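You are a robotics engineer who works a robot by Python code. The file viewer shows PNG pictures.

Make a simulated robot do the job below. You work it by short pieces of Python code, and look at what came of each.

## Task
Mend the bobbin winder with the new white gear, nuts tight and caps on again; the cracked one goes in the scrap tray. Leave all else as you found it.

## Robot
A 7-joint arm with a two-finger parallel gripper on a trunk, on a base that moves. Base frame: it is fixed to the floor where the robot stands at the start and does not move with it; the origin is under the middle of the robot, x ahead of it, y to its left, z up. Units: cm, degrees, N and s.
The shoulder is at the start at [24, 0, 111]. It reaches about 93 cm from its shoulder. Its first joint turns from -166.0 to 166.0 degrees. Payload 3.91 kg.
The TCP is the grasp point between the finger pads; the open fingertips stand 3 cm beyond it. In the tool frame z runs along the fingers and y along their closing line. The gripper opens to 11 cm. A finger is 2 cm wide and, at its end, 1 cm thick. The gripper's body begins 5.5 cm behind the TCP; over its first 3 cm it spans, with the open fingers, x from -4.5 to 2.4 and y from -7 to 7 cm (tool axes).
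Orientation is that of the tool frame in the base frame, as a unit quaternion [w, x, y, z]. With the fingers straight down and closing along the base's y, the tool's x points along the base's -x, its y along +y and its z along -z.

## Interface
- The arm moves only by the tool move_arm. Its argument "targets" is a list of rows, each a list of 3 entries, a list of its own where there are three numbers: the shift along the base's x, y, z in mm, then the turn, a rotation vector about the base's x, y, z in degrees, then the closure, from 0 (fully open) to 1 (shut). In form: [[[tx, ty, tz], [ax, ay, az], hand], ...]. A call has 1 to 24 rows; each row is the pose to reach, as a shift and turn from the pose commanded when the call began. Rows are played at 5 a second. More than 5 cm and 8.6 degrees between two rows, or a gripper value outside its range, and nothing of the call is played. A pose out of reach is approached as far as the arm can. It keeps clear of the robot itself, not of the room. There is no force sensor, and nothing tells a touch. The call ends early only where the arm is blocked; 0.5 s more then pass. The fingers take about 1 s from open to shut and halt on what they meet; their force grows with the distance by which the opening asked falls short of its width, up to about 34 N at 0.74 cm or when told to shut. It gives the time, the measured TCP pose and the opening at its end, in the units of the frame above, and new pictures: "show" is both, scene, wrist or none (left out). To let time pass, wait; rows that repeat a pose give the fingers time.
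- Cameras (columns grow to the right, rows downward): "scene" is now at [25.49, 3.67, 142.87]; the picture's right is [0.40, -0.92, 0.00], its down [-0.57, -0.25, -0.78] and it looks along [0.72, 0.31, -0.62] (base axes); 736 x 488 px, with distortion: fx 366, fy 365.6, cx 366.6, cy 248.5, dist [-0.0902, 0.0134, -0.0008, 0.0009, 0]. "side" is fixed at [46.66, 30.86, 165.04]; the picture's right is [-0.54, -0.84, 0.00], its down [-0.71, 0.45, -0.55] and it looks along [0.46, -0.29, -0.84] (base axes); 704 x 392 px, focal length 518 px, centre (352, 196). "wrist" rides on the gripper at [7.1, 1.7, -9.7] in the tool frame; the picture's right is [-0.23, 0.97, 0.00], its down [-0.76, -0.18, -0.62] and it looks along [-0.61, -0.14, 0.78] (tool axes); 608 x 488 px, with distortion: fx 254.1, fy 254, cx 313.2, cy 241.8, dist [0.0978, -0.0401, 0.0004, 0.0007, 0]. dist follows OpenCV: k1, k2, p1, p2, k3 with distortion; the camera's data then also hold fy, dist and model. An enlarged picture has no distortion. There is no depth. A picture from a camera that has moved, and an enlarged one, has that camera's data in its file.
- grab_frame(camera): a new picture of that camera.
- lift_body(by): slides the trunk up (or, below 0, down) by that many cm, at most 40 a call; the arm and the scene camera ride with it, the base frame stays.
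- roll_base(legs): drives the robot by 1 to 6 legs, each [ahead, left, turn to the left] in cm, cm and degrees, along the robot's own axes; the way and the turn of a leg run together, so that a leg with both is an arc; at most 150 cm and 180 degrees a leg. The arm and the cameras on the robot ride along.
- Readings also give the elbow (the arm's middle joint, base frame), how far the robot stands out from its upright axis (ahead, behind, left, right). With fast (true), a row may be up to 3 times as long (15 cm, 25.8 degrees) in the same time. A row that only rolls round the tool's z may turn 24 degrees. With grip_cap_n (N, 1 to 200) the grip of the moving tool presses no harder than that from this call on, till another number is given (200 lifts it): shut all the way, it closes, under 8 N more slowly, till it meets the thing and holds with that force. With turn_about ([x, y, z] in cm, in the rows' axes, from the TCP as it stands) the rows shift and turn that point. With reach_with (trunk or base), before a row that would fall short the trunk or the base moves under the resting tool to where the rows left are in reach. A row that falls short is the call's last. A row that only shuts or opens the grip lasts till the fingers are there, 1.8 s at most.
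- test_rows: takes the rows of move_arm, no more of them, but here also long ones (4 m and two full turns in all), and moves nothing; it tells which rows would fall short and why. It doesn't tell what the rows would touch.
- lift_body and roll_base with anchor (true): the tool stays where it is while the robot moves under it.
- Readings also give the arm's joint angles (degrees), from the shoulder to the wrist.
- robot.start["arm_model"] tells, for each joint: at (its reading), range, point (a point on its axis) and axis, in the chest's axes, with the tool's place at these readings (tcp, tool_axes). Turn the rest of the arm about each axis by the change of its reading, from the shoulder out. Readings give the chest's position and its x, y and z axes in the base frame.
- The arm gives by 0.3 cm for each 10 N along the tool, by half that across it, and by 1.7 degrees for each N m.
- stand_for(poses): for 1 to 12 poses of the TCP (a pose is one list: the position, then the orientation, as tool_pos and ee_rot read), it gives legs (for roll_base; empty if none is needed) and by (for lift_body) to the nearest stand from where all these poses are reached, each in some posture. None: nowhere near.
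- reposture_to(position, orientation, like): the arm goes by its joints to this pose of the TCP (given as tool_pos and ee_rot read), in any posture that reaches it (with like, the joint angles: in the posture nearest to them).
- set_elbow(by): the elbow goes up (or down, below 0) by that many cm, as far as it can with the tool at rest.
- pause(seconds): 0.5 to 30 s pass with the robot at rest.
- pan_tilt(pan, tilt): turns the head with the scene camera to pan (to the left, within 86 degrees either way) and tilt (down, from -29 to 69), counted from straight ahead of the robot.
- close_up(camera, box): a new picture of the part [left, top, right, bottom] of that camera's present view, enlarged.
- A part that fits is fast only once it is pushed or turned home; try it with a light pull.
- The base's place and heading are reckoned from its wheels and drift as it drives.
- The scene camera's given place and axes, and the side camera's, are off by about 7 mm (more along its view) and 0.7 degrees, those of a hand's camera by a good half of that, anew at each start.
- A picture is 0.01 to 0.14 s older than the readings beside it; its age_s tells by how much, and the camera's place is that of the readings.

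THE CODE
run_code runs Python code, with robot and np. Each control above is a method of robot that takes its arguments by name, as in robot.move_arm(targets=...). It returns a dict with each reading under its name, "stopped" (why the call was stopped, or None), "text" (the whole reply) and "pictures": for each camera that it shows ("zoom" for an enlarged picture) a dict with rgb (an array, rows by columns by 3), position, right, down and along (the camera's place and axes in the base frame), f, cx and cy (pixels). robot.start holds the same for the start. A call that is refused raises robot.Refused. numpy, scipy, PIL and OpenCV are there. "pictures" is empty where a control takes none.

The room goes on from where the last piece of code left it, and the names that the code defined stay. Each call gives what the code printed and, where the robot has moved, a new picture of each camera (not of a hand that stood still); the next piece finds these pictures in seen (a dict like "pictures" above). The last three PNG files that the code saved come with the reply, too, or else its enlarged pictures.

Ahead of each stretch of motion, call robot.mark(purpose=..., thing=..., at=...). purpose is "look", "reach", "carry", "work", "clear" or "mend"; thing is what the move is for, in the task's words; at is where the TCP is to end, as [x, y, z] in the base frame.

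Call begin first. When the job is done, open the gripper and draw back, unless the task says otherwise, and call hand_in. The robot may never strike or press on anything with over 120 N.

Request:
begin()

```text
The code runs in /workdir/runs/start0.
clock: 0.0
tool_pos: [64.35, -17.18, 109.66]
ee_rot: [0.0, 0.0, 1.0, 0.001]
grip_width: 10.98
joint angles: [-34.2, 105.9, 72.1, 108.3, 68.9, 101.2, 101.4]
elbow: [54.36, 16.53, 121.65]
trunk travel left (down, up): [-62.5, 5.7]
robot x, y, heading: [-0.09, -0.03, -0.0]
stands out: [68.9, 34.0, 34.0, 34.0]
chest position: [13.89, -0.05, 110.96]
chest axes: [[1.0, 0.0, 0.0], [0.0, 1.0, 0.0], [0.0, 0.0, 1.0]]
head pan, tilt: [23.4, 38.4]
at 0 s; pictures: scene, wrist, side
```

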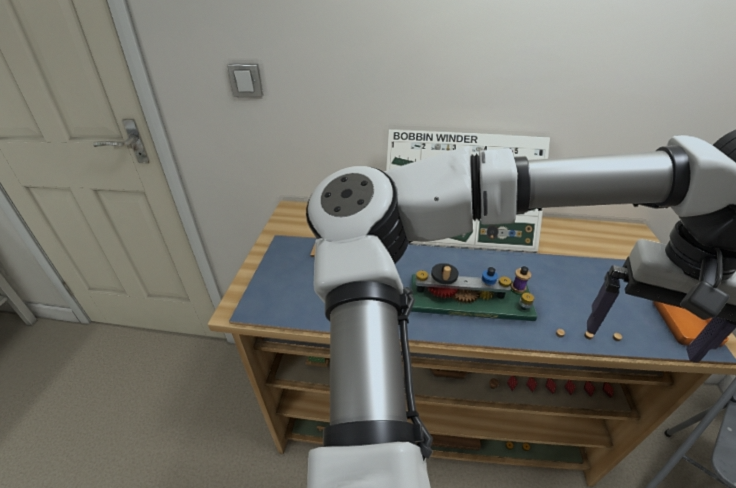

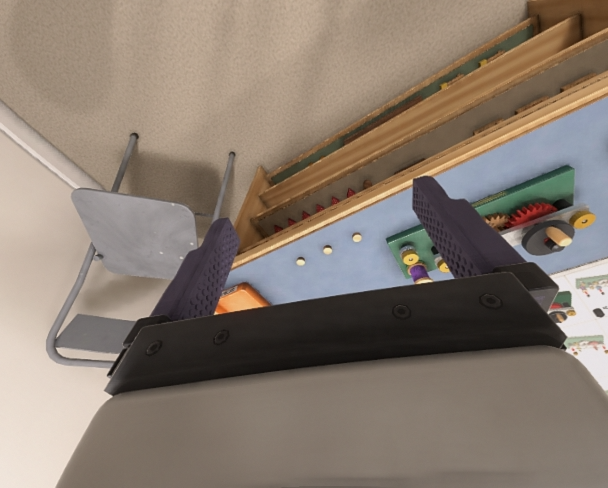

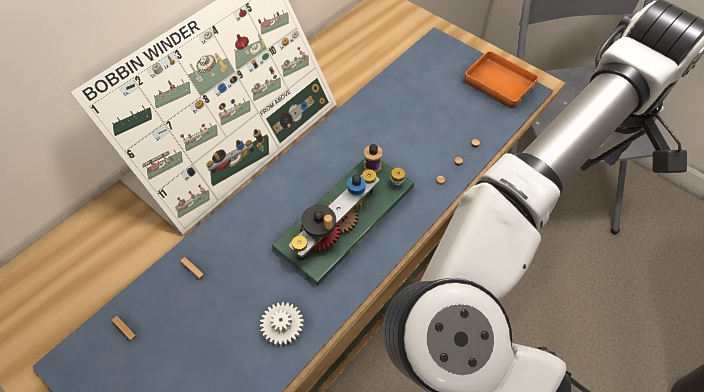

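```python
from PIL import Image
print(robot.start.keys())
print(robot.start['arm_model'])
def save(p,name):
    Image.fromarray(p['rgb']).save(name)
r=robot.close_up(camera='side',box=[60,0,350,240]); p=r['pictures']['zoom']; print(p['rgb'].shape, {k:v for k,v in p.items() if k!='rgb'}); save(p,'a.png')
r=robot.close_up(camera='side',box=[260,130,430,290]); p=r['pictures']['zoom']; save(p,'b.png')
r=robot.close_up(camera='scene',box=[400,240,560,340]); p=r['pictures']['zoom']; save(p,'c.png')
print(r['text'])
```

```text
dict_keys(['stopped', 'text', 'clock', 'tool_pos', 'ee_rot', 'grip_width', 'joint angles', 'elbow', 'trunk travel left (down, up)', 'robot x, y, heading', 'stands out', 'chest position', 'chest axes', 'head pan, tilt', 'pictures', 'arm_model'])
{'at': [-34.22, 105.92, 72.12, 108.27, 68.9, 101.19, 101.35], 'range': [[-164.0, 164.0], [-66.0, 124.0], [-147.0, 147.0], [2.0, 147.0], [-164.0, 164.0], [-115.0, 115.0], [-172.0, 172.0]], 'point': [[10.0, 0.0, 10.0], [10.0, 0.0, 0.0], [18.59, 5.84, 2.96], [40.27, 16.52, 10.92], [45.67, 6.33, 14.4], [50.39, -17.21, 19.16], [50.39, -17.21, 12.16]], 'axis': [[0.0, 0.0, -1.0], [0.5623, -0.8269, 0.0], [0.7952, 0.5408, 0.2743], [0.3885, -0.1071, -0.9152], [0.1927, -0.9618, 0.1944], [0.9805, 0.1965, 0.0], [0.0, -0.0004, -1.0]], 'slides': [False, False, False, False, False, False, False], 'tcp': [50.39, -17.22, -1.34], 'tool_axes': [[-1.0, 0.0004, 0.0], [0.0004, 1.0, -0.0004], [0.0, -0.0004, -1.0]]}
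(392, 704, 3) {'position': array([ 46.66,  30.86, 165.04]), 'right': array([-0.5353, -0.8447,  0.    ]), 'down': array([-0.7078,  0.4486, -0.5457]), 'along': array([ 0.4609, -0.2921, -0.838 ]), 'f': 846.4, 'cx': 574.9, 'cy': 320.1, 'age_s': 0.073}
4.44 times; it has an f, cx and cy of its own
at 0 s; pictures: a.png, b.png, c.png
```

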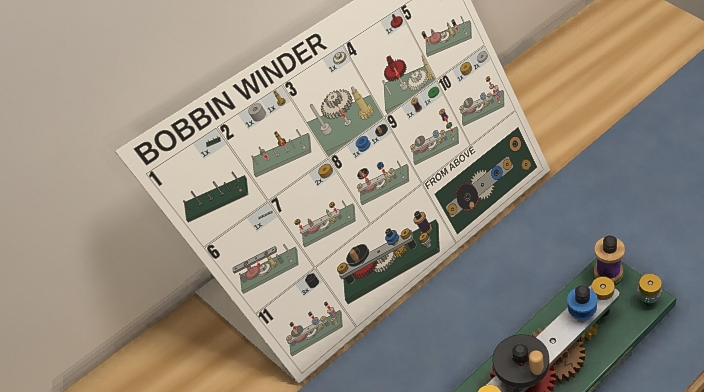

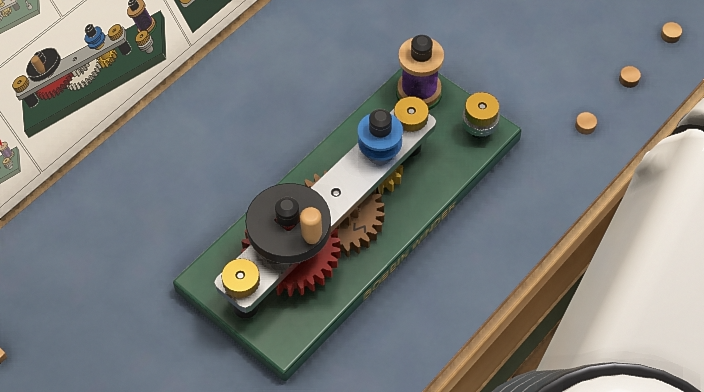

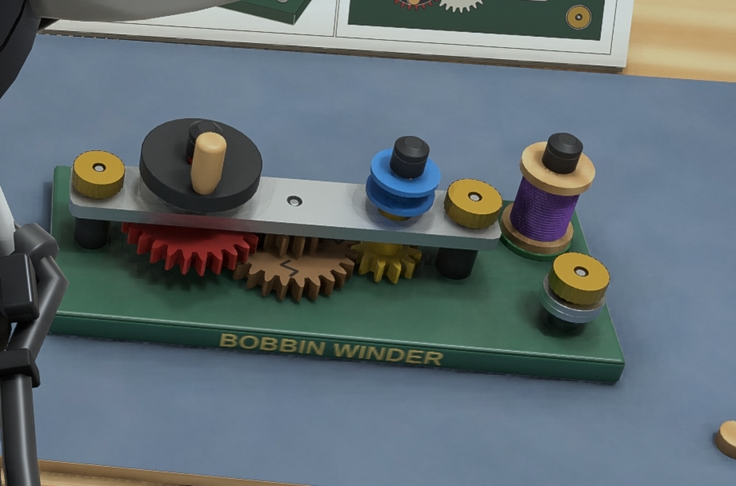

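```python
def cu(cam,box,name,up=1):
    r=robot.close_up(camera=cam,box=box); p=r['pictures']['zoom']
    im=Image.fromarray(p['rgb'])
    if up!=1: im=im.resize((int(im.width*up),int(im.height*up)),Image.LANCZOS)
    im.save(name); return p
cu('side',[85,45,215,135],'a.png',1.8)
cu('side',[180,0,310,110],'b.png',1.8)
cu('side',[120,115,250,225],'c.png',1.8)
```

```text
at 0 s; pictures: a.png, b.png, c.png
```

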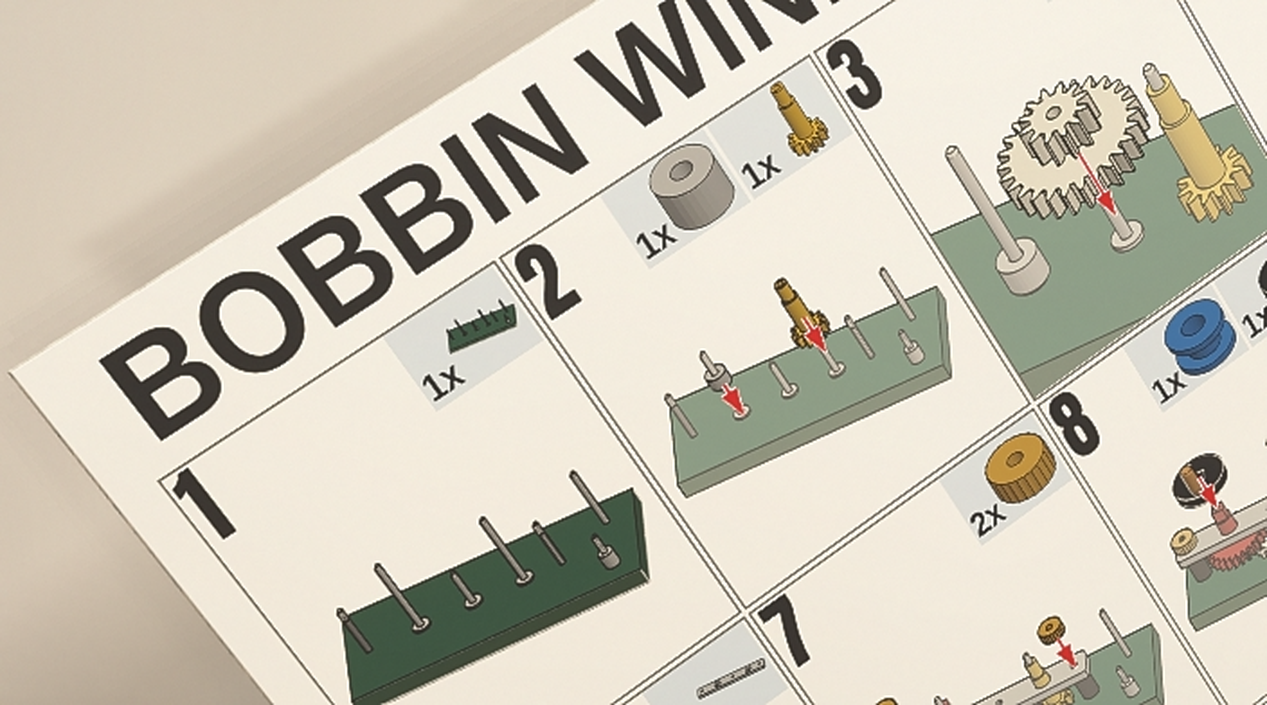

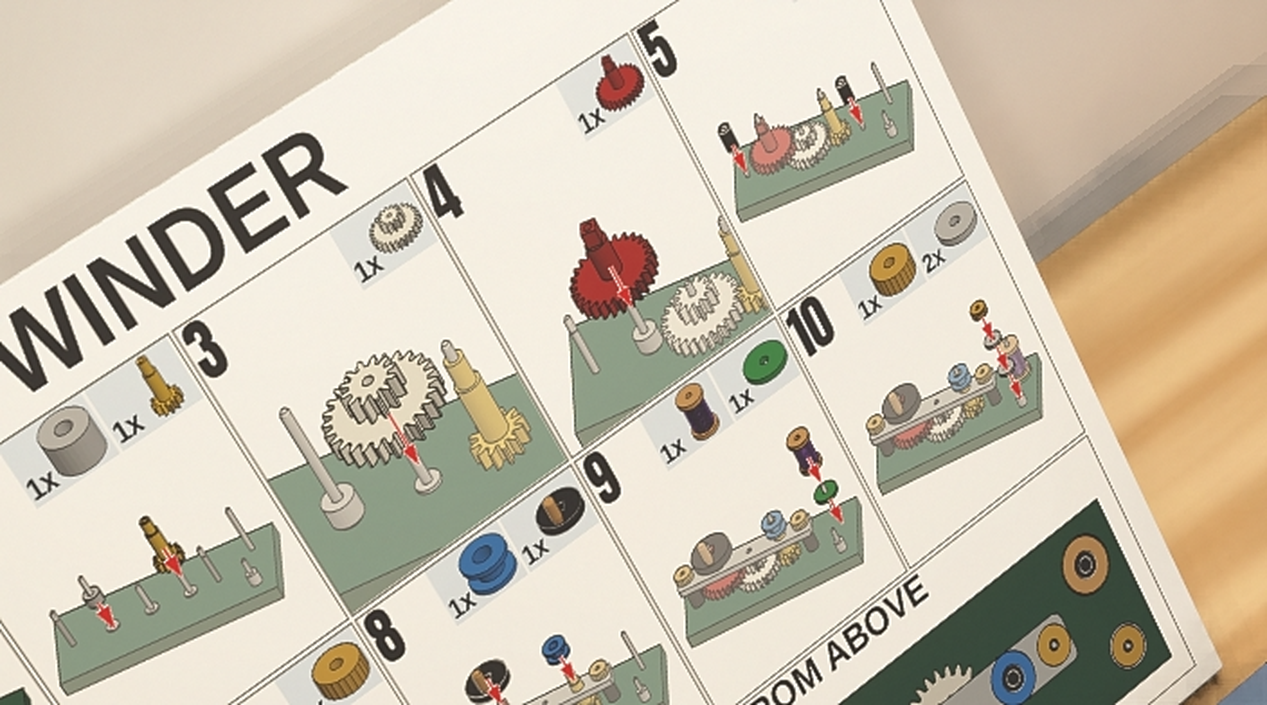

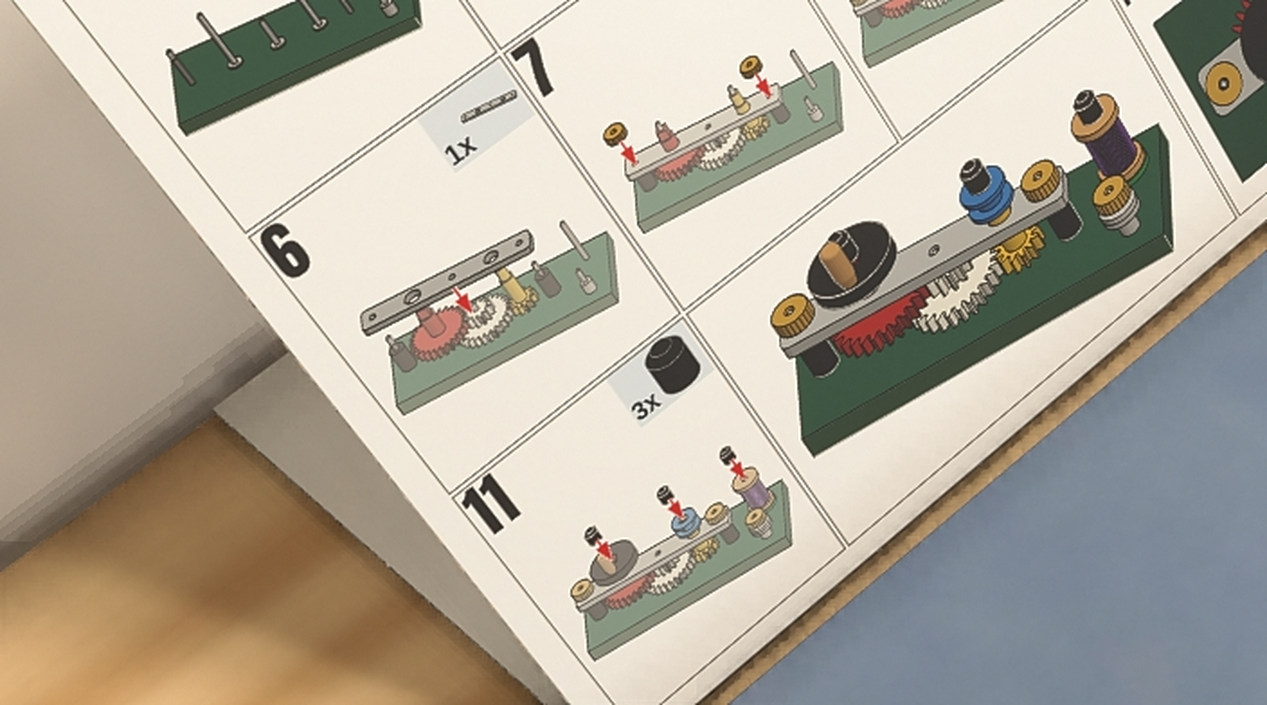

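```python
cu('side',[180,60,280,130],'a.png',1.8)
cu('side',[255,70,340,150],'b.png',1.8)
cu('side',[200,120,285,190],'c.png',1.8)
```

```text
at 0 s; pictures: a.png, b.png, c.png
```

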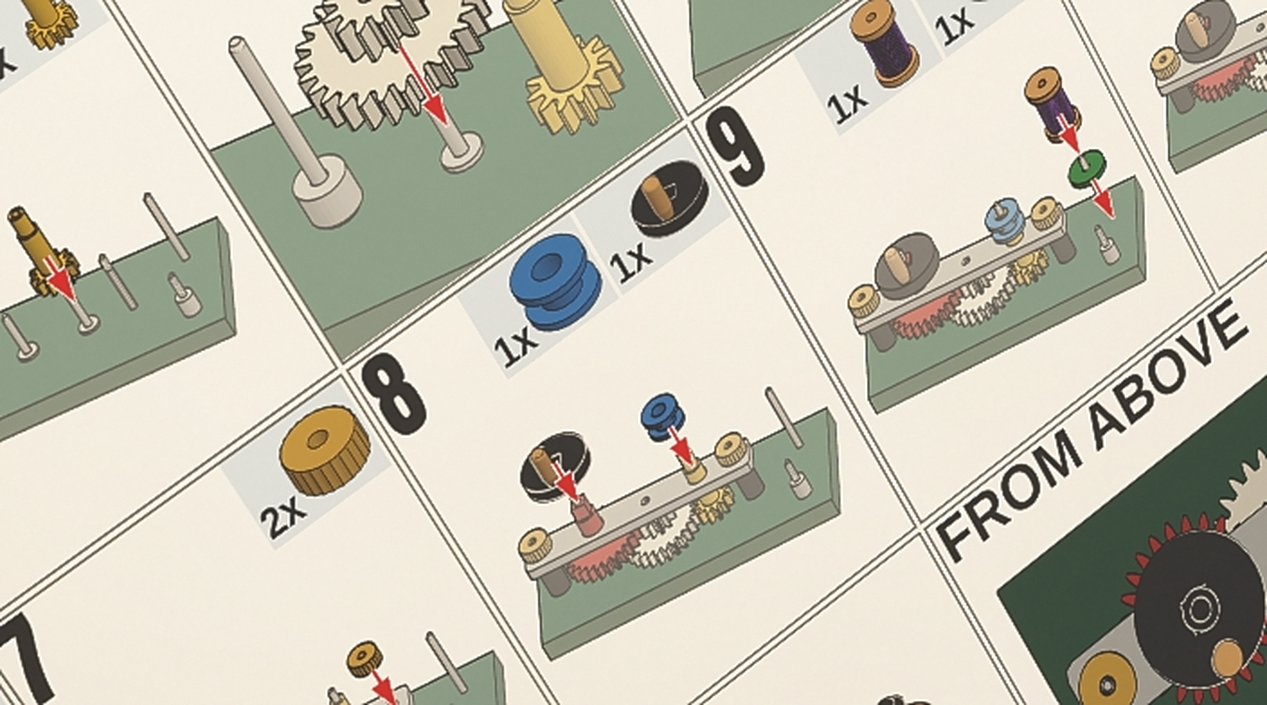

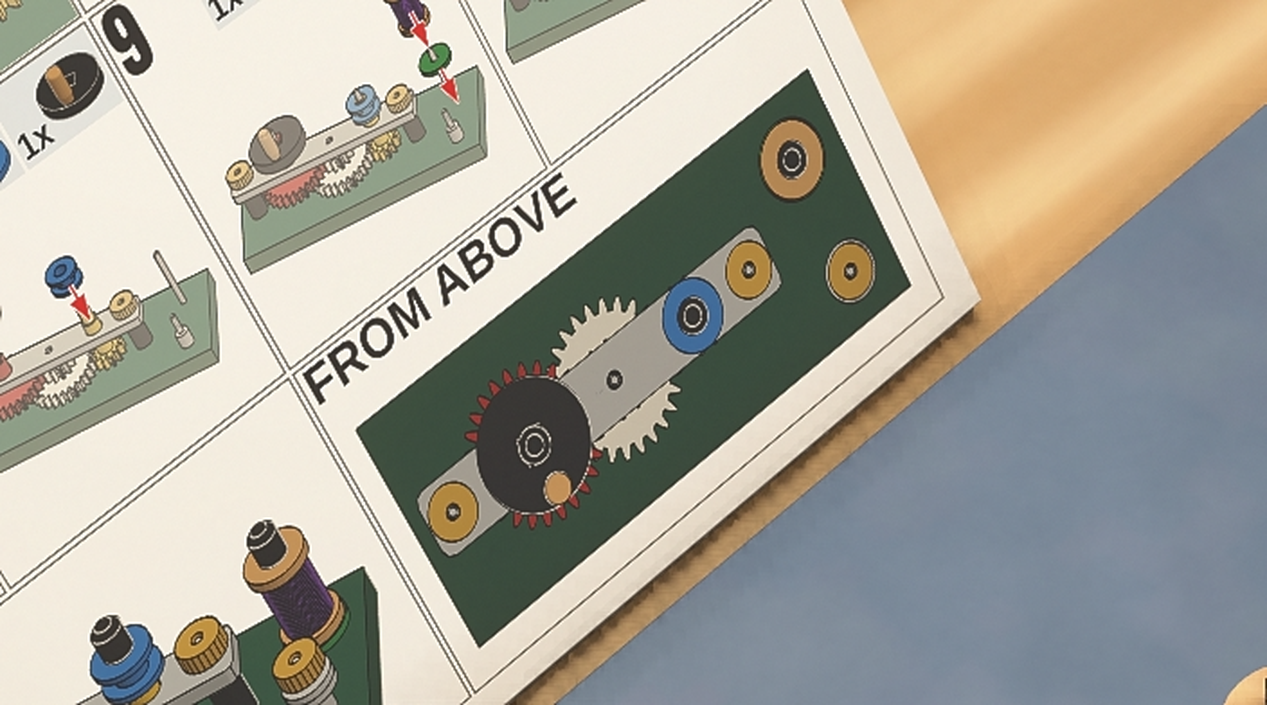

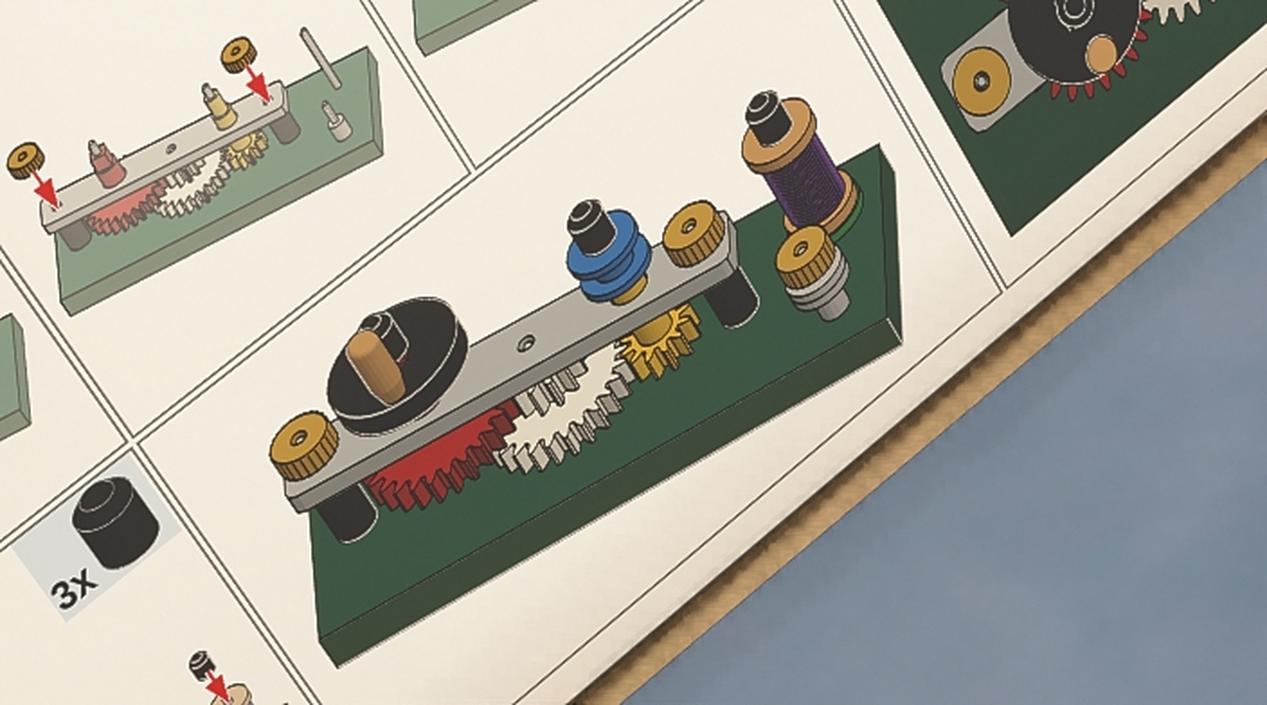

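```python
cu('scene',[410,250,490,315],'a.png',1.7)
cu('scene',[470,255,550,320],'b.png',1.7)
cu('side',[230,290,340,355],'c.png',1.7)
```

```text
at 0 s; pictures: a.png, b.png, c.png
```

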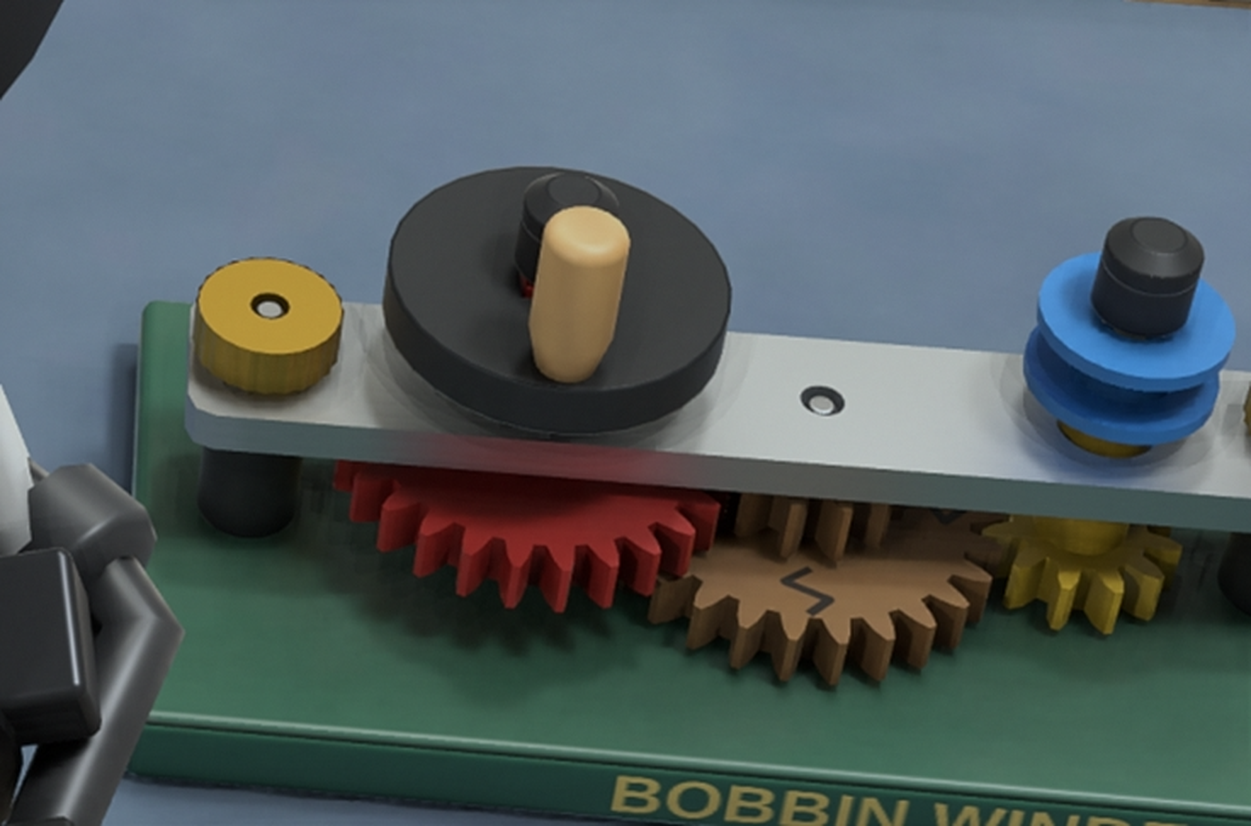

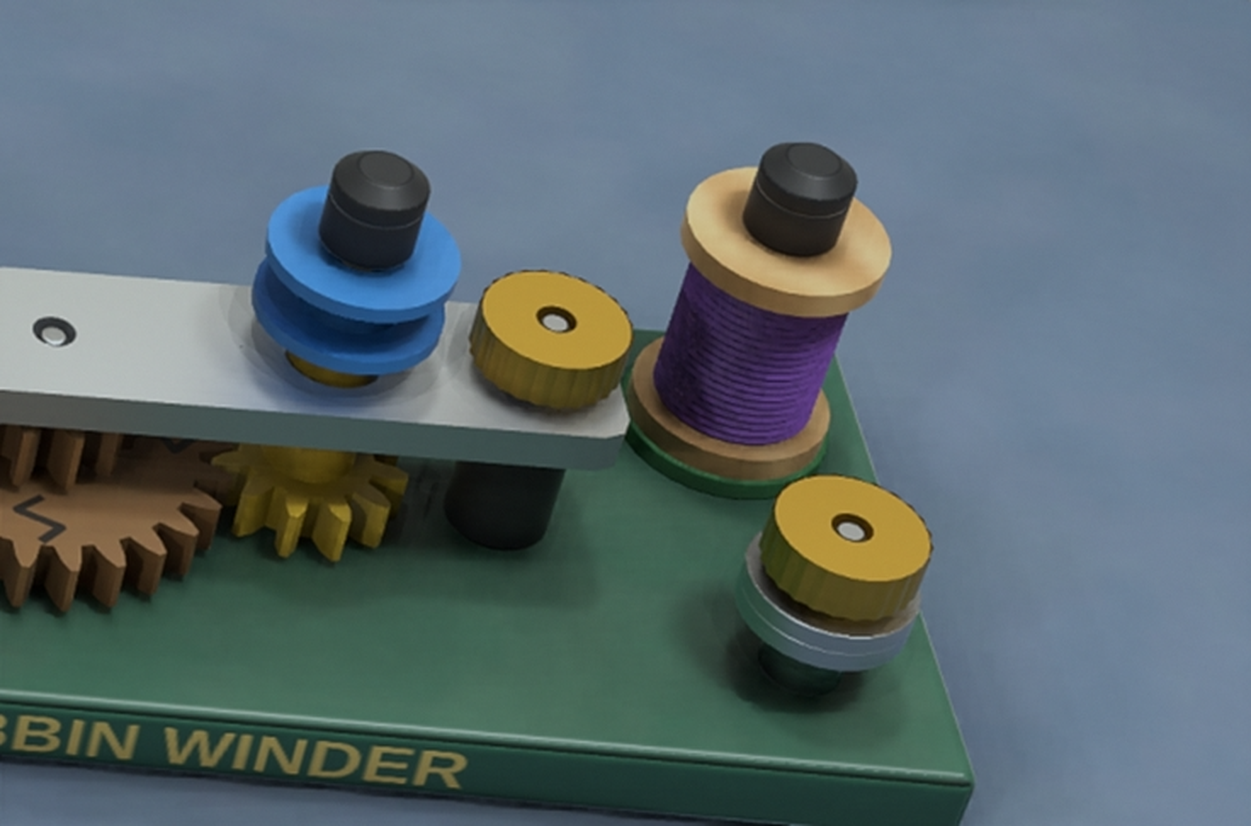

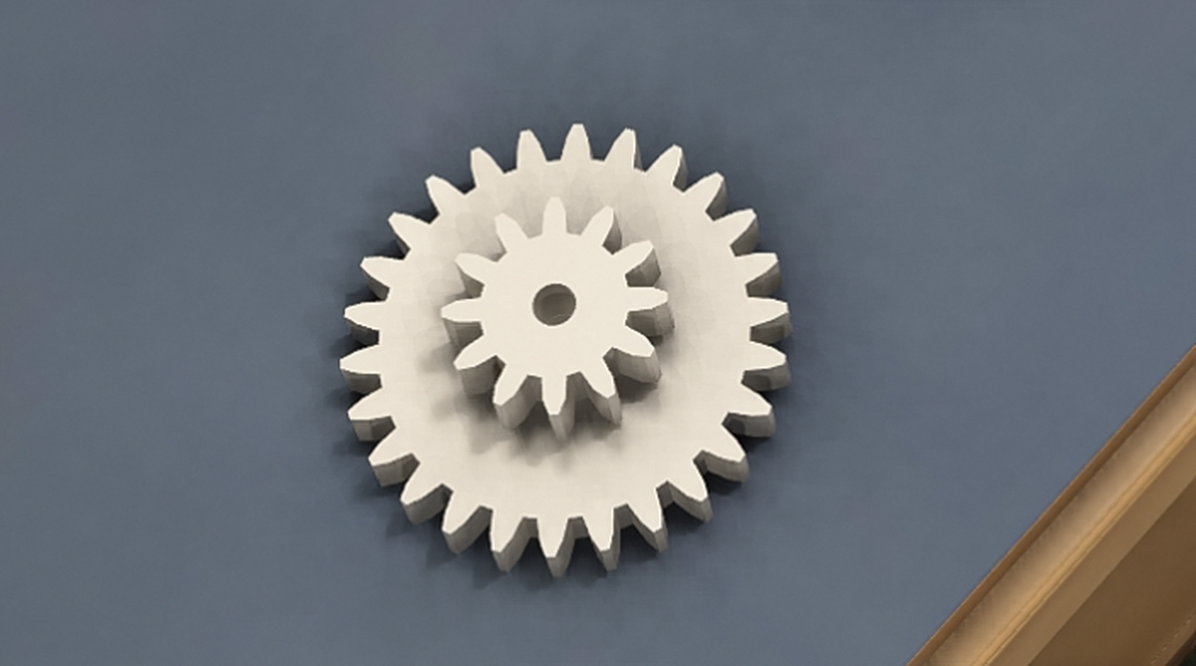

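```python
cu('side',[400,120,510,195],'a.png',1.5)
cu('side',[90,240,230,350],'b.png',1.5)
cu('side',[440,40,560,120],'c.png',1.5)
```

```text
at 0 s; pictures: a.png, b.png, c.png
```

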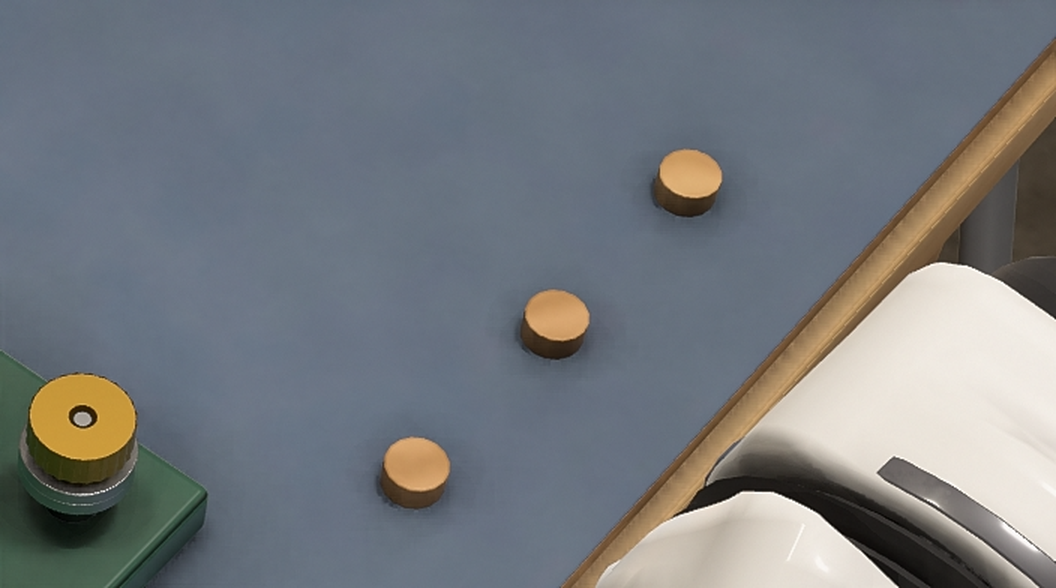

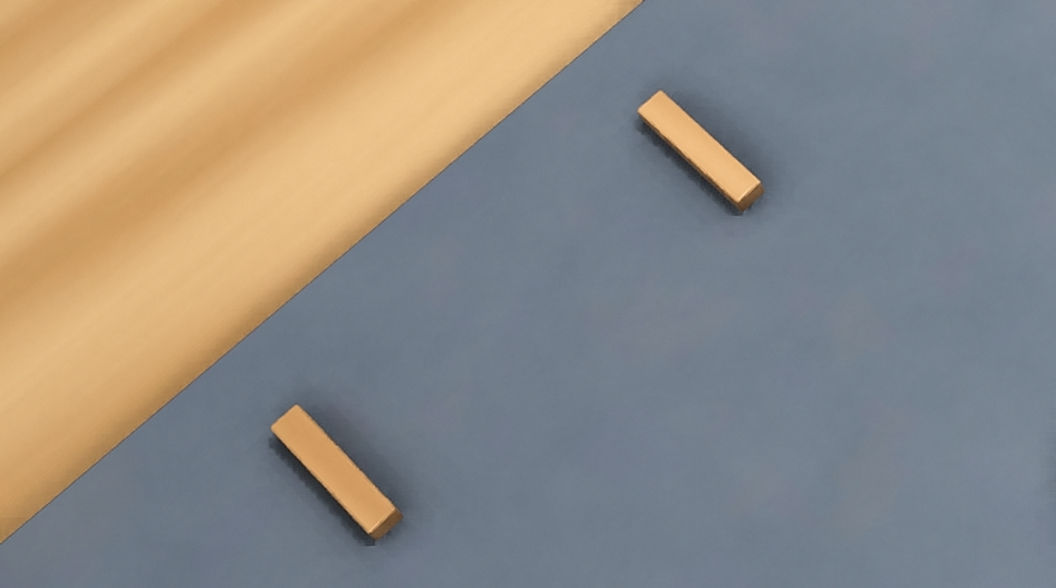

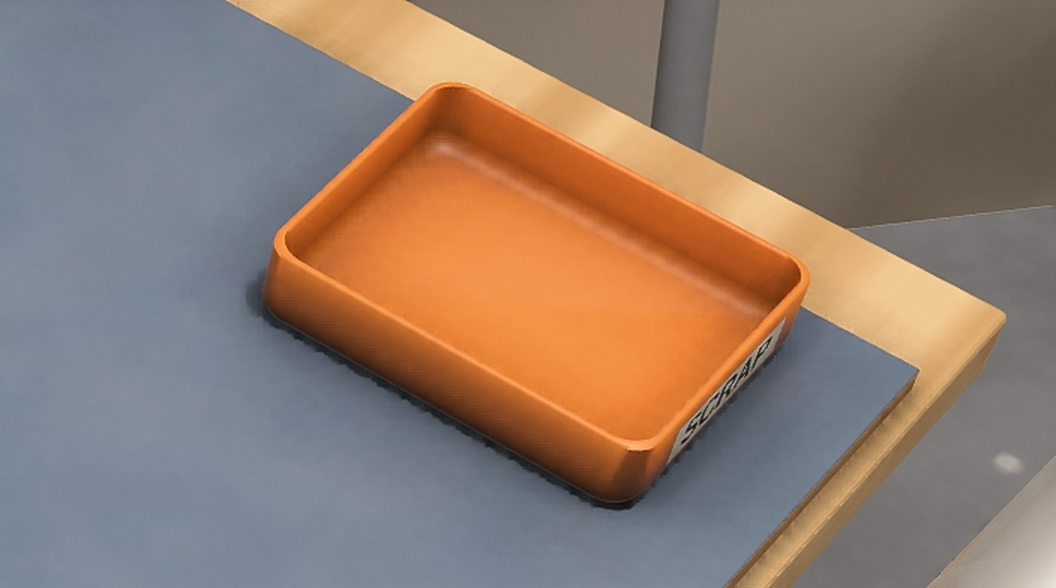

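```python
import cv2, pickle
from scipy.spatial.transform import Rotation as Rot
from scipy.optimize import least_squares
np.set_printoptions(precision=2,suppress=True,linewidth=160)
P={}
def cu(cam,box,name=None,up=1,key=None):
    r=robot.close_up(camera=cam,box=[float(b) for b in box]); p=r['pictures']['zoom']
    p['cam']=cam
    if name:
        im=Image.fromarray(p['rgb'])
        if up!=1: im=im.resize((int(im.width*up),int(im.height*up)),Image.LANCZOS)
        im.save(name)
    if key: P[key]=p
    return p
def ray(p,u,v):
    d=p['right']*(u-p['cx'])/p['f']+p['down']*(v-p['cy'])/p['f']+p['along']
    return np.array(p['position']),d/np.linalg.norm(d)
def tri(rays):
    A=np.zeros((3,3));b=np.zeros(3)
    for o,d in rays:
        M=np.eye(3)-np.outer(d,d);A+=M;b+=M@o
    X=np.linalg.solve(A,b)
    return X,[np.linalg.norm(np.cross(X-o,d)) for o,d in rays]
def onz(p,u,v,z):
    o,d=ray(p,u,v); return o+d*(z-o[2])/d[2]
def proj(p,X):
    d=np.array(X)-p['position']; z=d@p['along']
    return np.stack([p['cx']+p['f']*(d@p['right'])/z,p['cy']+p['f']*(d@p['down'])/z],-1)
cu('side',[265,135,425,285],'a.png',key='sd0')
cu('scene',[405,245,545,330],'b.png',key='sc0')
for k in P: print(k,P[k]['rgb'].shape,{a:b for a,b in P[k].items() if a!='rgb'})
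print({a:b for a,b in robot.start['pictures']['wrist'].items() if a!='rgb'})
print({a:b for a,b in robot.start['pictures']['scene'].items() if a!='rgb'})
```

```text
sd0 (392, 704, 3) {'position': array([ 46.66,  30.86, 165.04]), 'right': array([-0.54, -0.84,  0.  ]), 'down': array([-0.71,  0.45, -0.55]), 'along': array([ 0.46, -0.29, -0.84]), 'f': 1354.2, 'cx': 370.3, 'cy': 159.4, 'age_s': 0.073, 'cam': 'side'}
sc0 (486, 736, 3) {'position': array([ 25.49,   3.67, 142.87]), 'right': array([ 0.4 , -0.92,  0.  ]), 'down': array([-0.57, -0.25, -0.78]), 'along': array([ 0.72,  0.31, -0.62]), 'f': 1863.2, 'cx': -195.7, 'cy': 38.6, 'age_s': 0.036, 'cam': 'scene'}
{'position': array([ 57.27, -15.62, 119.27]), 'right': array([0.23, 0.97, 0.  ]), 'down': array([ 0.76, -0.18,  0.62]), 'along': array([ 0.61, -0.14, -0.78]), 'f': 254.1, 'cx': 313.2, 'cy': 241.8, 'fy': 254.0, 'dist': array([ 0.1 , -0.04,  0.  ,  0.  ,  0.  ]), 'model': 'radial', 'age_s': 0.049}
{'position': array([ 25.49,   3.67, 142.87]), 'right': array([ 0.4 , -0.92,  0.  ]), 'down': array([-0.57, -0.25, -0.78]), 'along': array([ 0.72,  0.31, -0.62]), 'f': 366.0, 'cx': 366.6, 'cy': 248.5, 'fy': 365.6, 'dist': array([-0.09,  0.01, -0.  ,  0.  ,  0.  ]), 'model': 'radial', 'age_s': 0.036}
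at 0 s; pictures: a.png, b.png
```

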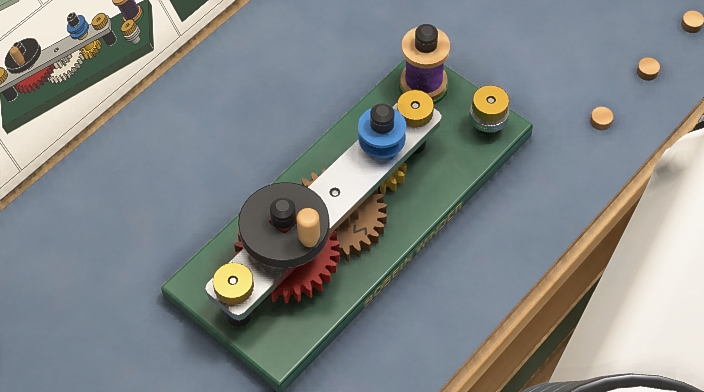

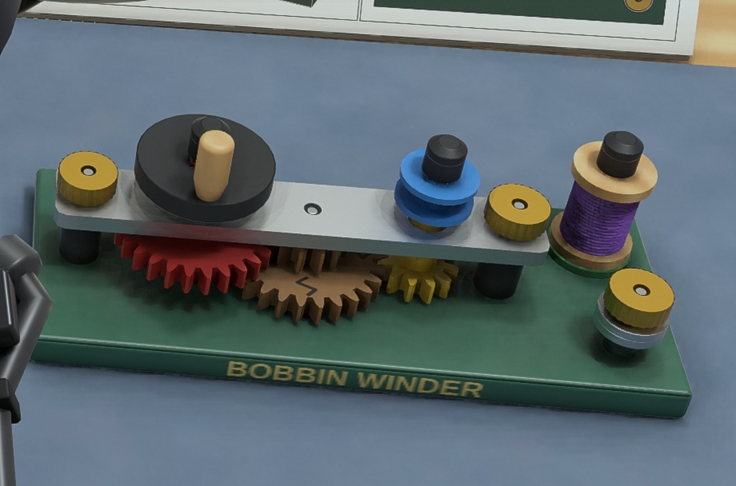

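```python
np.set_printoptions(precision=3,suppress=True,linewidth=160)
pts={'nutL':((233,280.5),(88,170.5)),'nutR':((415,105),(518,204.5)),'nutT':((491,100),(640,290.5)),'mid':((335,192),(312.5,208.5)),
'capB':((382.5,112),(447,144)),'capS':((427,32),(623,140)),'capC':((282,205),(210,124)),'knob':((308,216),(217,140)),
'cFR':((532,125),(690,395)),'cBL':((163,289),(37,170))}
for k,(a,b) in pts.items():
    X,e=tri([ray(P['sd0'],*a),ray(P['sc0'],*b)]); print(k,X,np.round(e,2))
sd=robot.start['pictures']['side']; print({a:b for a,b in sd.items() if a!='rgb'})
```

```text
nutL [86.231 16.298 87.371] [0.01 0.01]
nutR [91.614 -1.356 87.264] [0. 0.]
nutT [89.9   -6.824 85.827] [0.02 0.02]
mid [89.112  6.814 86.124] [0.01 0.01]
capB [90.444  2.139 90.477] [0. 0.]
capS [95.456 -4.87  89.076] [0.03 0.03]
capC [87.667 11.602 90.577] [0.04 0.04]
knob [85.479 10.92  91.683] [0.05 0.05]
cFR [88.43  -9.863 82.15 ] [0.05 0.05]
cBL [90.813 19.718 82.316] [0. 0.]
{'position': array([ 46.66,  30.86, 165.04]), 'right': array([-0.535, -0.845,  0.   ]), 'down': array([-0.708,  0.449, -0.546]), 'along': array([ 0.461, -0.292, -0.838]), 'f': 518.2, 'cx': 352.0, 'cy': 196.0, 'age_s': 0.073}
at 0 s; pictures: none, as the robot has not moved
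```

```python
cu('scene',[560,220,736,370],'a.png',1.5,key='g1')
cu('side',[570,90,704,200],'b.png',1.5,key='g2')
cu('scene',[540,310,640,360],'c.png',1,key='sc_discs')
cu('side',[420,125,500,195],None,1,key='sd_discs')
for n,(u,v,z) in {'gear':(281,320,82.5),'bar1':(192,267,81.7),'bar2':(123,327,81.7),'d1':(441,179,81.7),'d2':(459,160,81.7),'d3':(476,142,81.7),'tray':(501,80,81),
 'frontR':(565,83,80.5),'front2':(310,388,80.5),'matBR':(435,28,80.7),'matBL':(35,365,80.7),'manL':(184,235,80.7),'manR':(338,106,80.7),'cFL':(317,283,82.2)}.items():
    print(n,onz(sd,u,v,z))
```

```text
gear [77.754 24.978 82.5  ]
bar1 [94.979 33.615 81.7  ]
bar2 [90.939 47.477 81.7  ]
d1 [ 86.514 -15.062  81.7  ]
d2 [ 88.278 -20.98   81.7  ]
d3 [ 90.037 -26.857  81.7  ]
tray [101.301 -43.736  81.   ]
frontR [ 93.129 -55.811  80.5  ]
front2 [66.331 26.193 80.5  ]
matBR [123.798 -42.221  80.7  ]
matBL [92.943 61.653 80.7  ]
manL [102.419  32.348  80.7  ]
manR [114.553  -8.539  80.7  ]
cFL [80.364 16.626 82.2  ]
at 0 s; pictures: a.png, b.png, c.png
```

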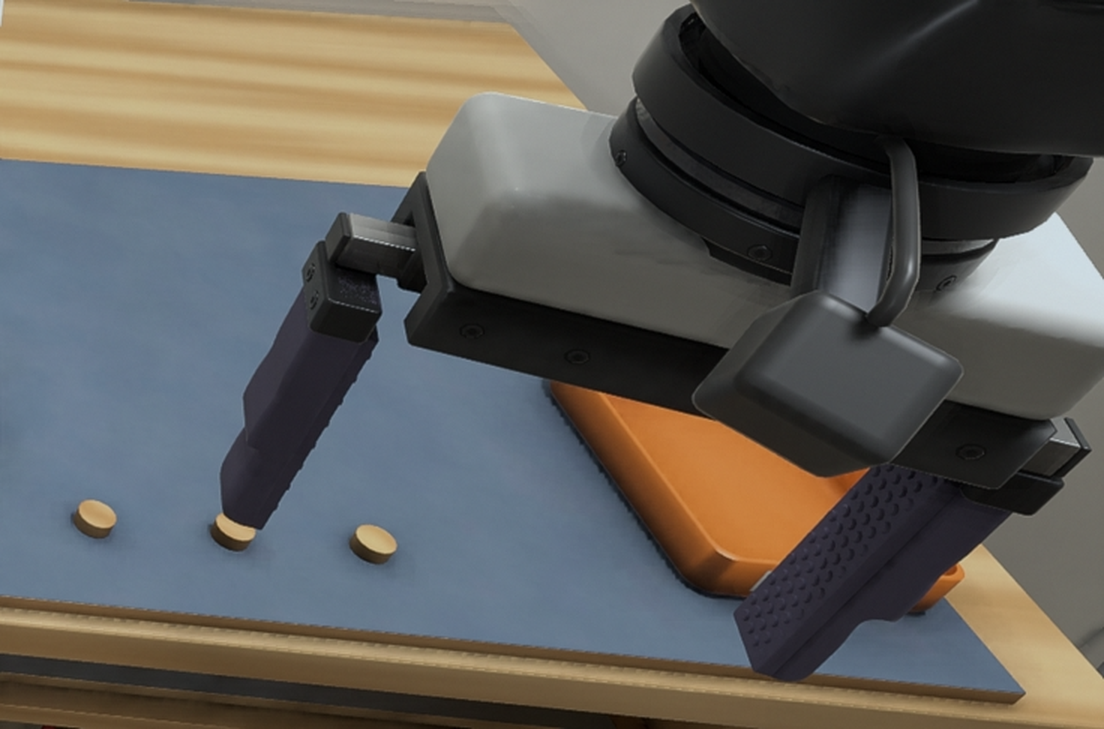

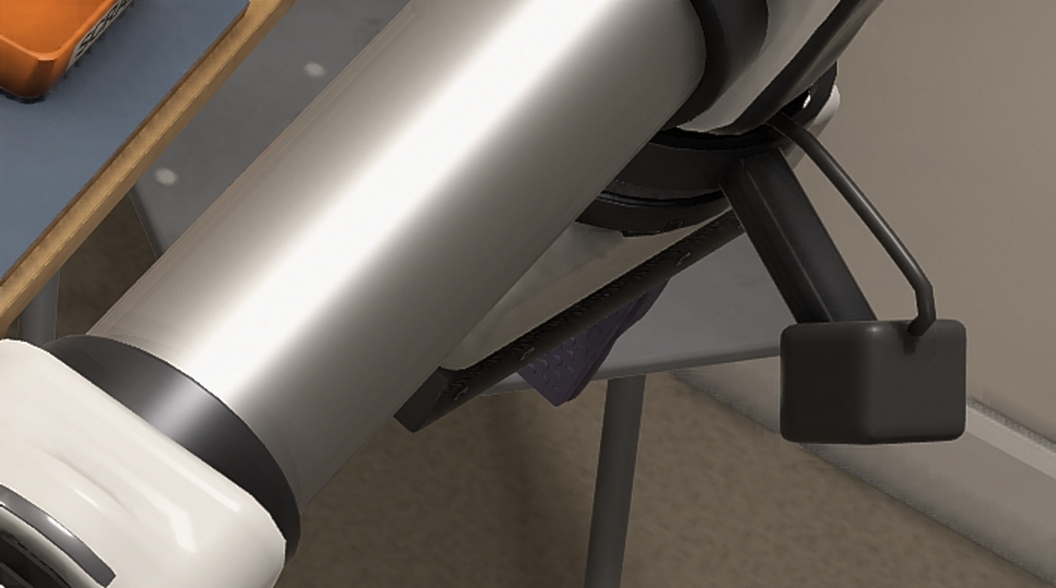

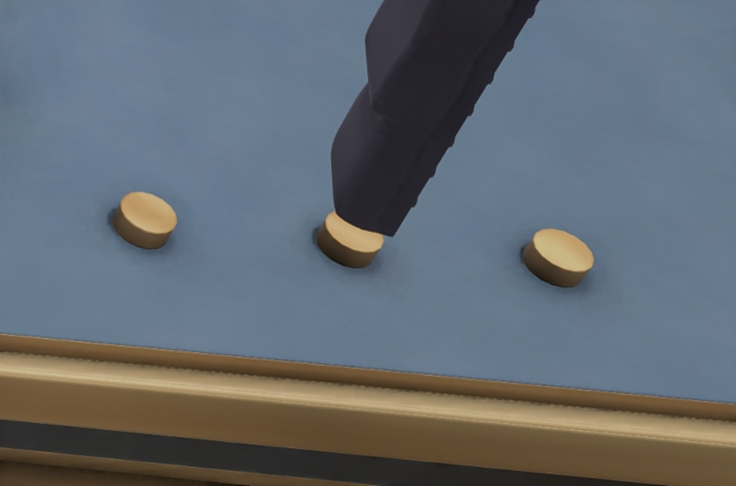

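```python
cu('scene',[570,255,650,340],'a.png',1.5,key='g1')
cu('wrist',[390,165,570,310],'b.png',1.5,key='g2')
cu('wrist',[100,205,280,350],'c.png',1.5,key='g3')
for k in ['g1','g2','g3']: print(k,P[k]['rgb'].shape,{a:b for a,b in P[k].items() if a!='rgb'})
print(robot.start['tool_pos'],robot.start['ee_rot'])
```

```text
g1 (486, 736, 3) {'position': array([ 25.49,   3.67, 142.87]), 'right': array([ 0.397, -0.918,  0.   ]), 'down': array([-0.57 , -0.246, -0.784]), 'along': array([ 0.72 ,  0.311, -0.621]), 'f': 1961.8, 'cx': -998.4, 'cy': -36.3, 'age_s': 0.036, 'cam': 'scene'}
g2 (486, 608, 3) {'position': array([ 57.27, -15.62, 119.27]), 'right': array([0.226, 0.974, 0.001]), 'down': array([ 0.762, -0.177,  0.623]), 'along': array([ 0.607, -0.14 , -0.782]), 'f': 865.4, 'cx': -238.1, 'cy': 257.4, 'age_s': 0.049, 'cam': 'wrist'}
g3 (486, 608, 3) {'position': array([ 57.27, -15.62, 119.27]), 'right': array([0.226, 0.974, 0.001]), 'down': array([ 0.762, -0.177,  0.623]), 'along': array([ 0.607, -0.14 , -0.782]), 'f': 863.9, 'cx': 706.1, 'cy': 124.7, 'age_s': 0.049, 'cam': 'wrist'}
[64.35, -17.18, 109.66] [0.0, 0.0, 1.0, 0.001]
at 0 s; pictures: a.png, b.png, c.png
```

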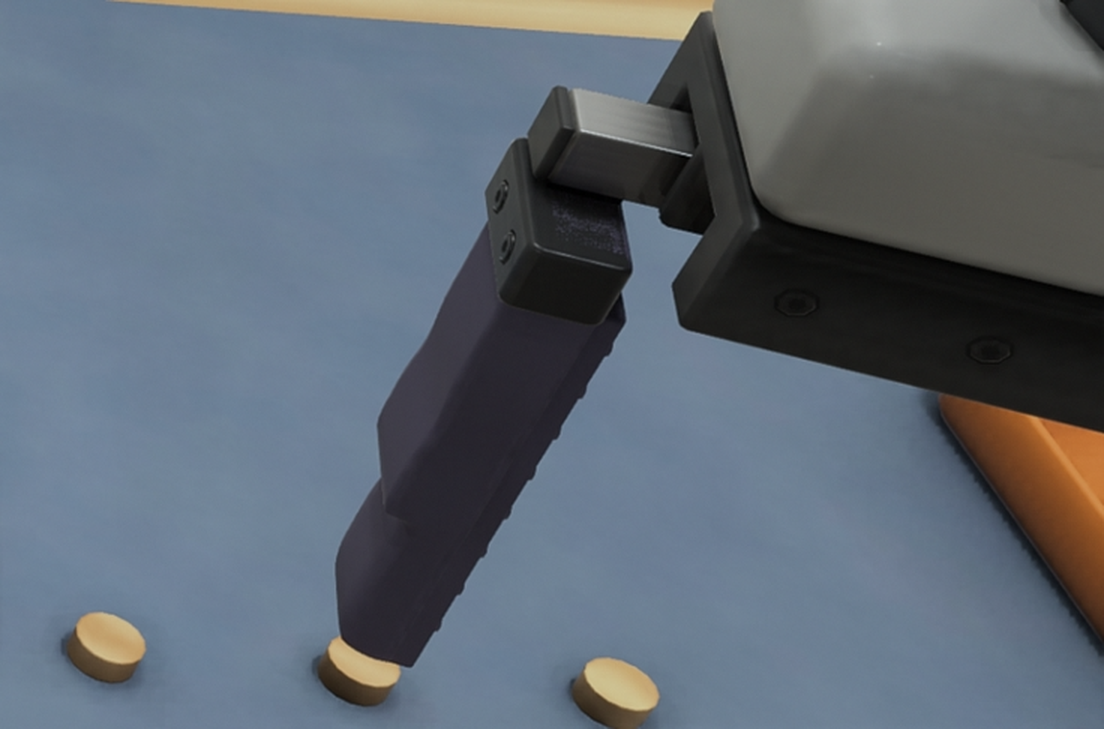

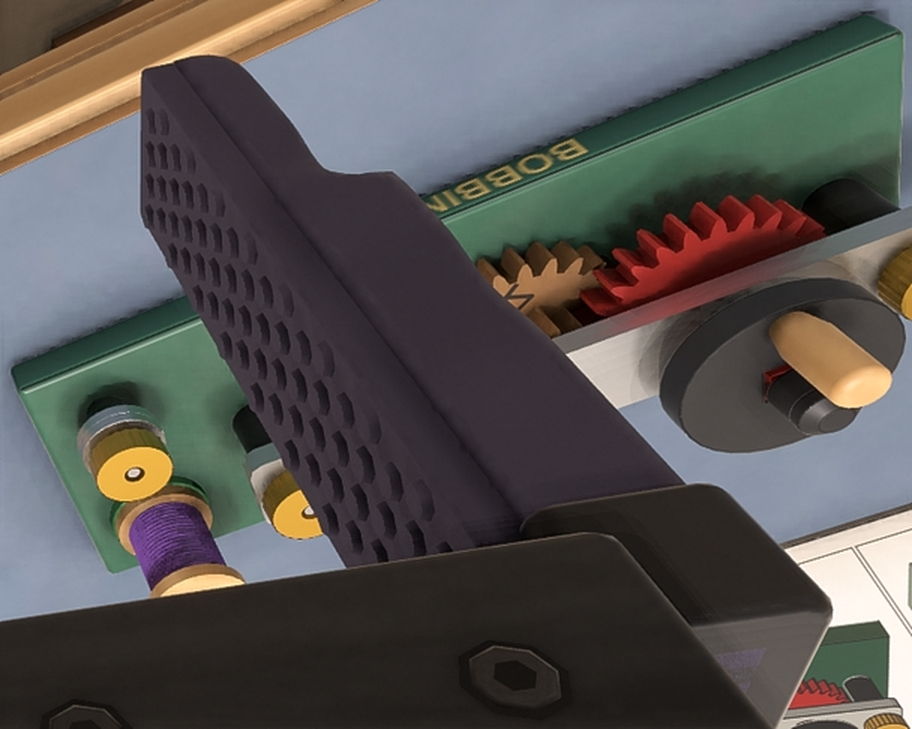

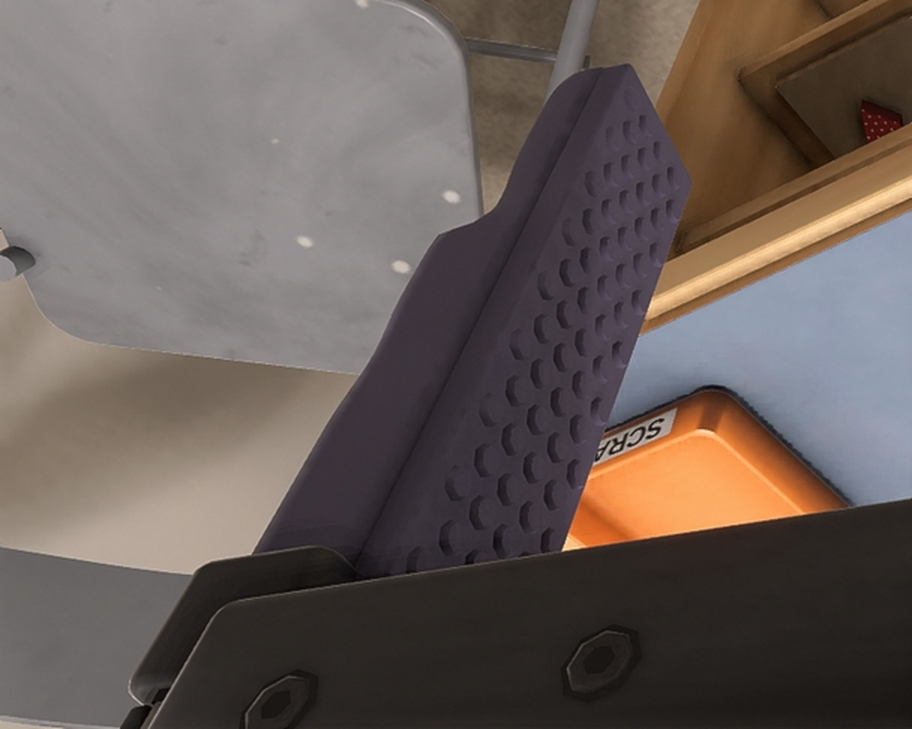

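```python
def q2R(q): return Rot.from_quat([q[1],q[2],q[3],q[0]]).as_matrix()
T0=np.array(robot.start['tool_pos']);R0=q2R(robot.start['ee_rot'])
def on_tool_plane(p,u,v,ax,val,T=T0,R=R0):
    o,d=ray(p,u,v); o=R.T@(o-T); d=R.T@d
    return o+d*(val-o[ax])/d[ax]
print('right finger')
for uv in [(141,70),(175,62),(205,55),(240,63),(290,120),(325,170),(392,172),(450,235),(495,292),(560,345),(685,482),(465,548)]:
    print(uv,on_tool_plane(P['g2'],uv[0]/1.5,uv[1]/1.5,0,1.0))
print(on_tool_plane(P['g2'],141/1.5,215/1.5,0,-1.0))
print('left finger')
for uv in [(631,65),(603,68),(580,71),(550,100),(515,160),(485,215),(441,234),(395,315),(365,370),(255,552),(385,575)]:
    print(uv,on_tool_plane(P['g3'],uv[0]/1.5,uv[1]/1.5,0,1.0))
print(on_tool_plane(P['g3'],691/1.5,182/1.5,0,-1.0))
AM=robot.start['arm_model']
def fk(q,chest=None):
    pts=[np.array(p) for p in AM['point']]; axs=[np.array(a)/np.linalg.norm(a) for a in AM['axis']]
    R=np.eye(3);t=np.zeros(3);out=[]
    for i in range(7):
        out.append(R@pts[i]+t)
        Ri=Rot.from_rotvec(axs[i]*np.radians(q[i]-AM['at'][i])).as_matrix()
        t=R@(pts[i]-Ri@pts[i])+t; R=R@Ri
    return R@np.array(AM['tcp'])+t, R@np.array(AM['tool_axes']).T, out
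print(fk(AM['at']))
```

```text
right finger
(141, 70) [1.    4.864 1.56 ]
(175, 62) [1.    5.173 1.58 ]
(205, 55) [1.    5.445 1.596]
(240, 63) [1.    5.658 1.32 ]
(290, 120) [1.    5.675 0.209]
(325, 170) [ 1.     5.631 -0.615]
(392, 172) [ 1.     6.043 -0.812]
(450, 235) [ 1.     6.047 -1.719]
(495, 292) [ 1.     6.01  -2.421]
(560, 345) [ 1.     6.097 -3.039]
(685, 482) [ 1.     6.093 -4.306]
(465, 548) [ 1.     4.839 -4.538]
[-1.     5.052  2.159]
left finger
(631, 65) [ 1.    -4.318  1.471]
(603, 68) [ 1.    -4.643  1.526]
(580, 71) [ 1.    -4.91   1.562]
(550, 100) [ 1.    -5.09   1.097]
(515, 160) [ 1.    -5.12   0.115]
(485, 215) [ 1.    -5.122 -0.696]
(441, 234) [ 1.    -5.488 -0.861]
(395, 315) [ 1.    -5.483 -1.891]
(365, 370) [ 1.    -5.468 -2.514]
(255, 552) [ 1.    -5.518 -4.21 ]
(385, 575) [ 1.    -4.359 -4.574]
[-1.    -4.671  2.114]
(array([ 50.39, -17.22,  -1.34]), array([[-1.,  0.,  0.],
       [ 0.,  1., -0.],
       [ 0., -0., -1.]]), [array([10.,  0., 10.]), array([10.,  0.,  0.]), array([18.59,  5.84,  2.96]), array([40.27, 16.52, 10.92]), array([45.67,  6.33, 14.4 ]), array([ 50.39, -17.21,  19.16]), array([ 50.39, -17.21,  12.16])])
at 0 s; pictures: none, as the robot has not moved
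```

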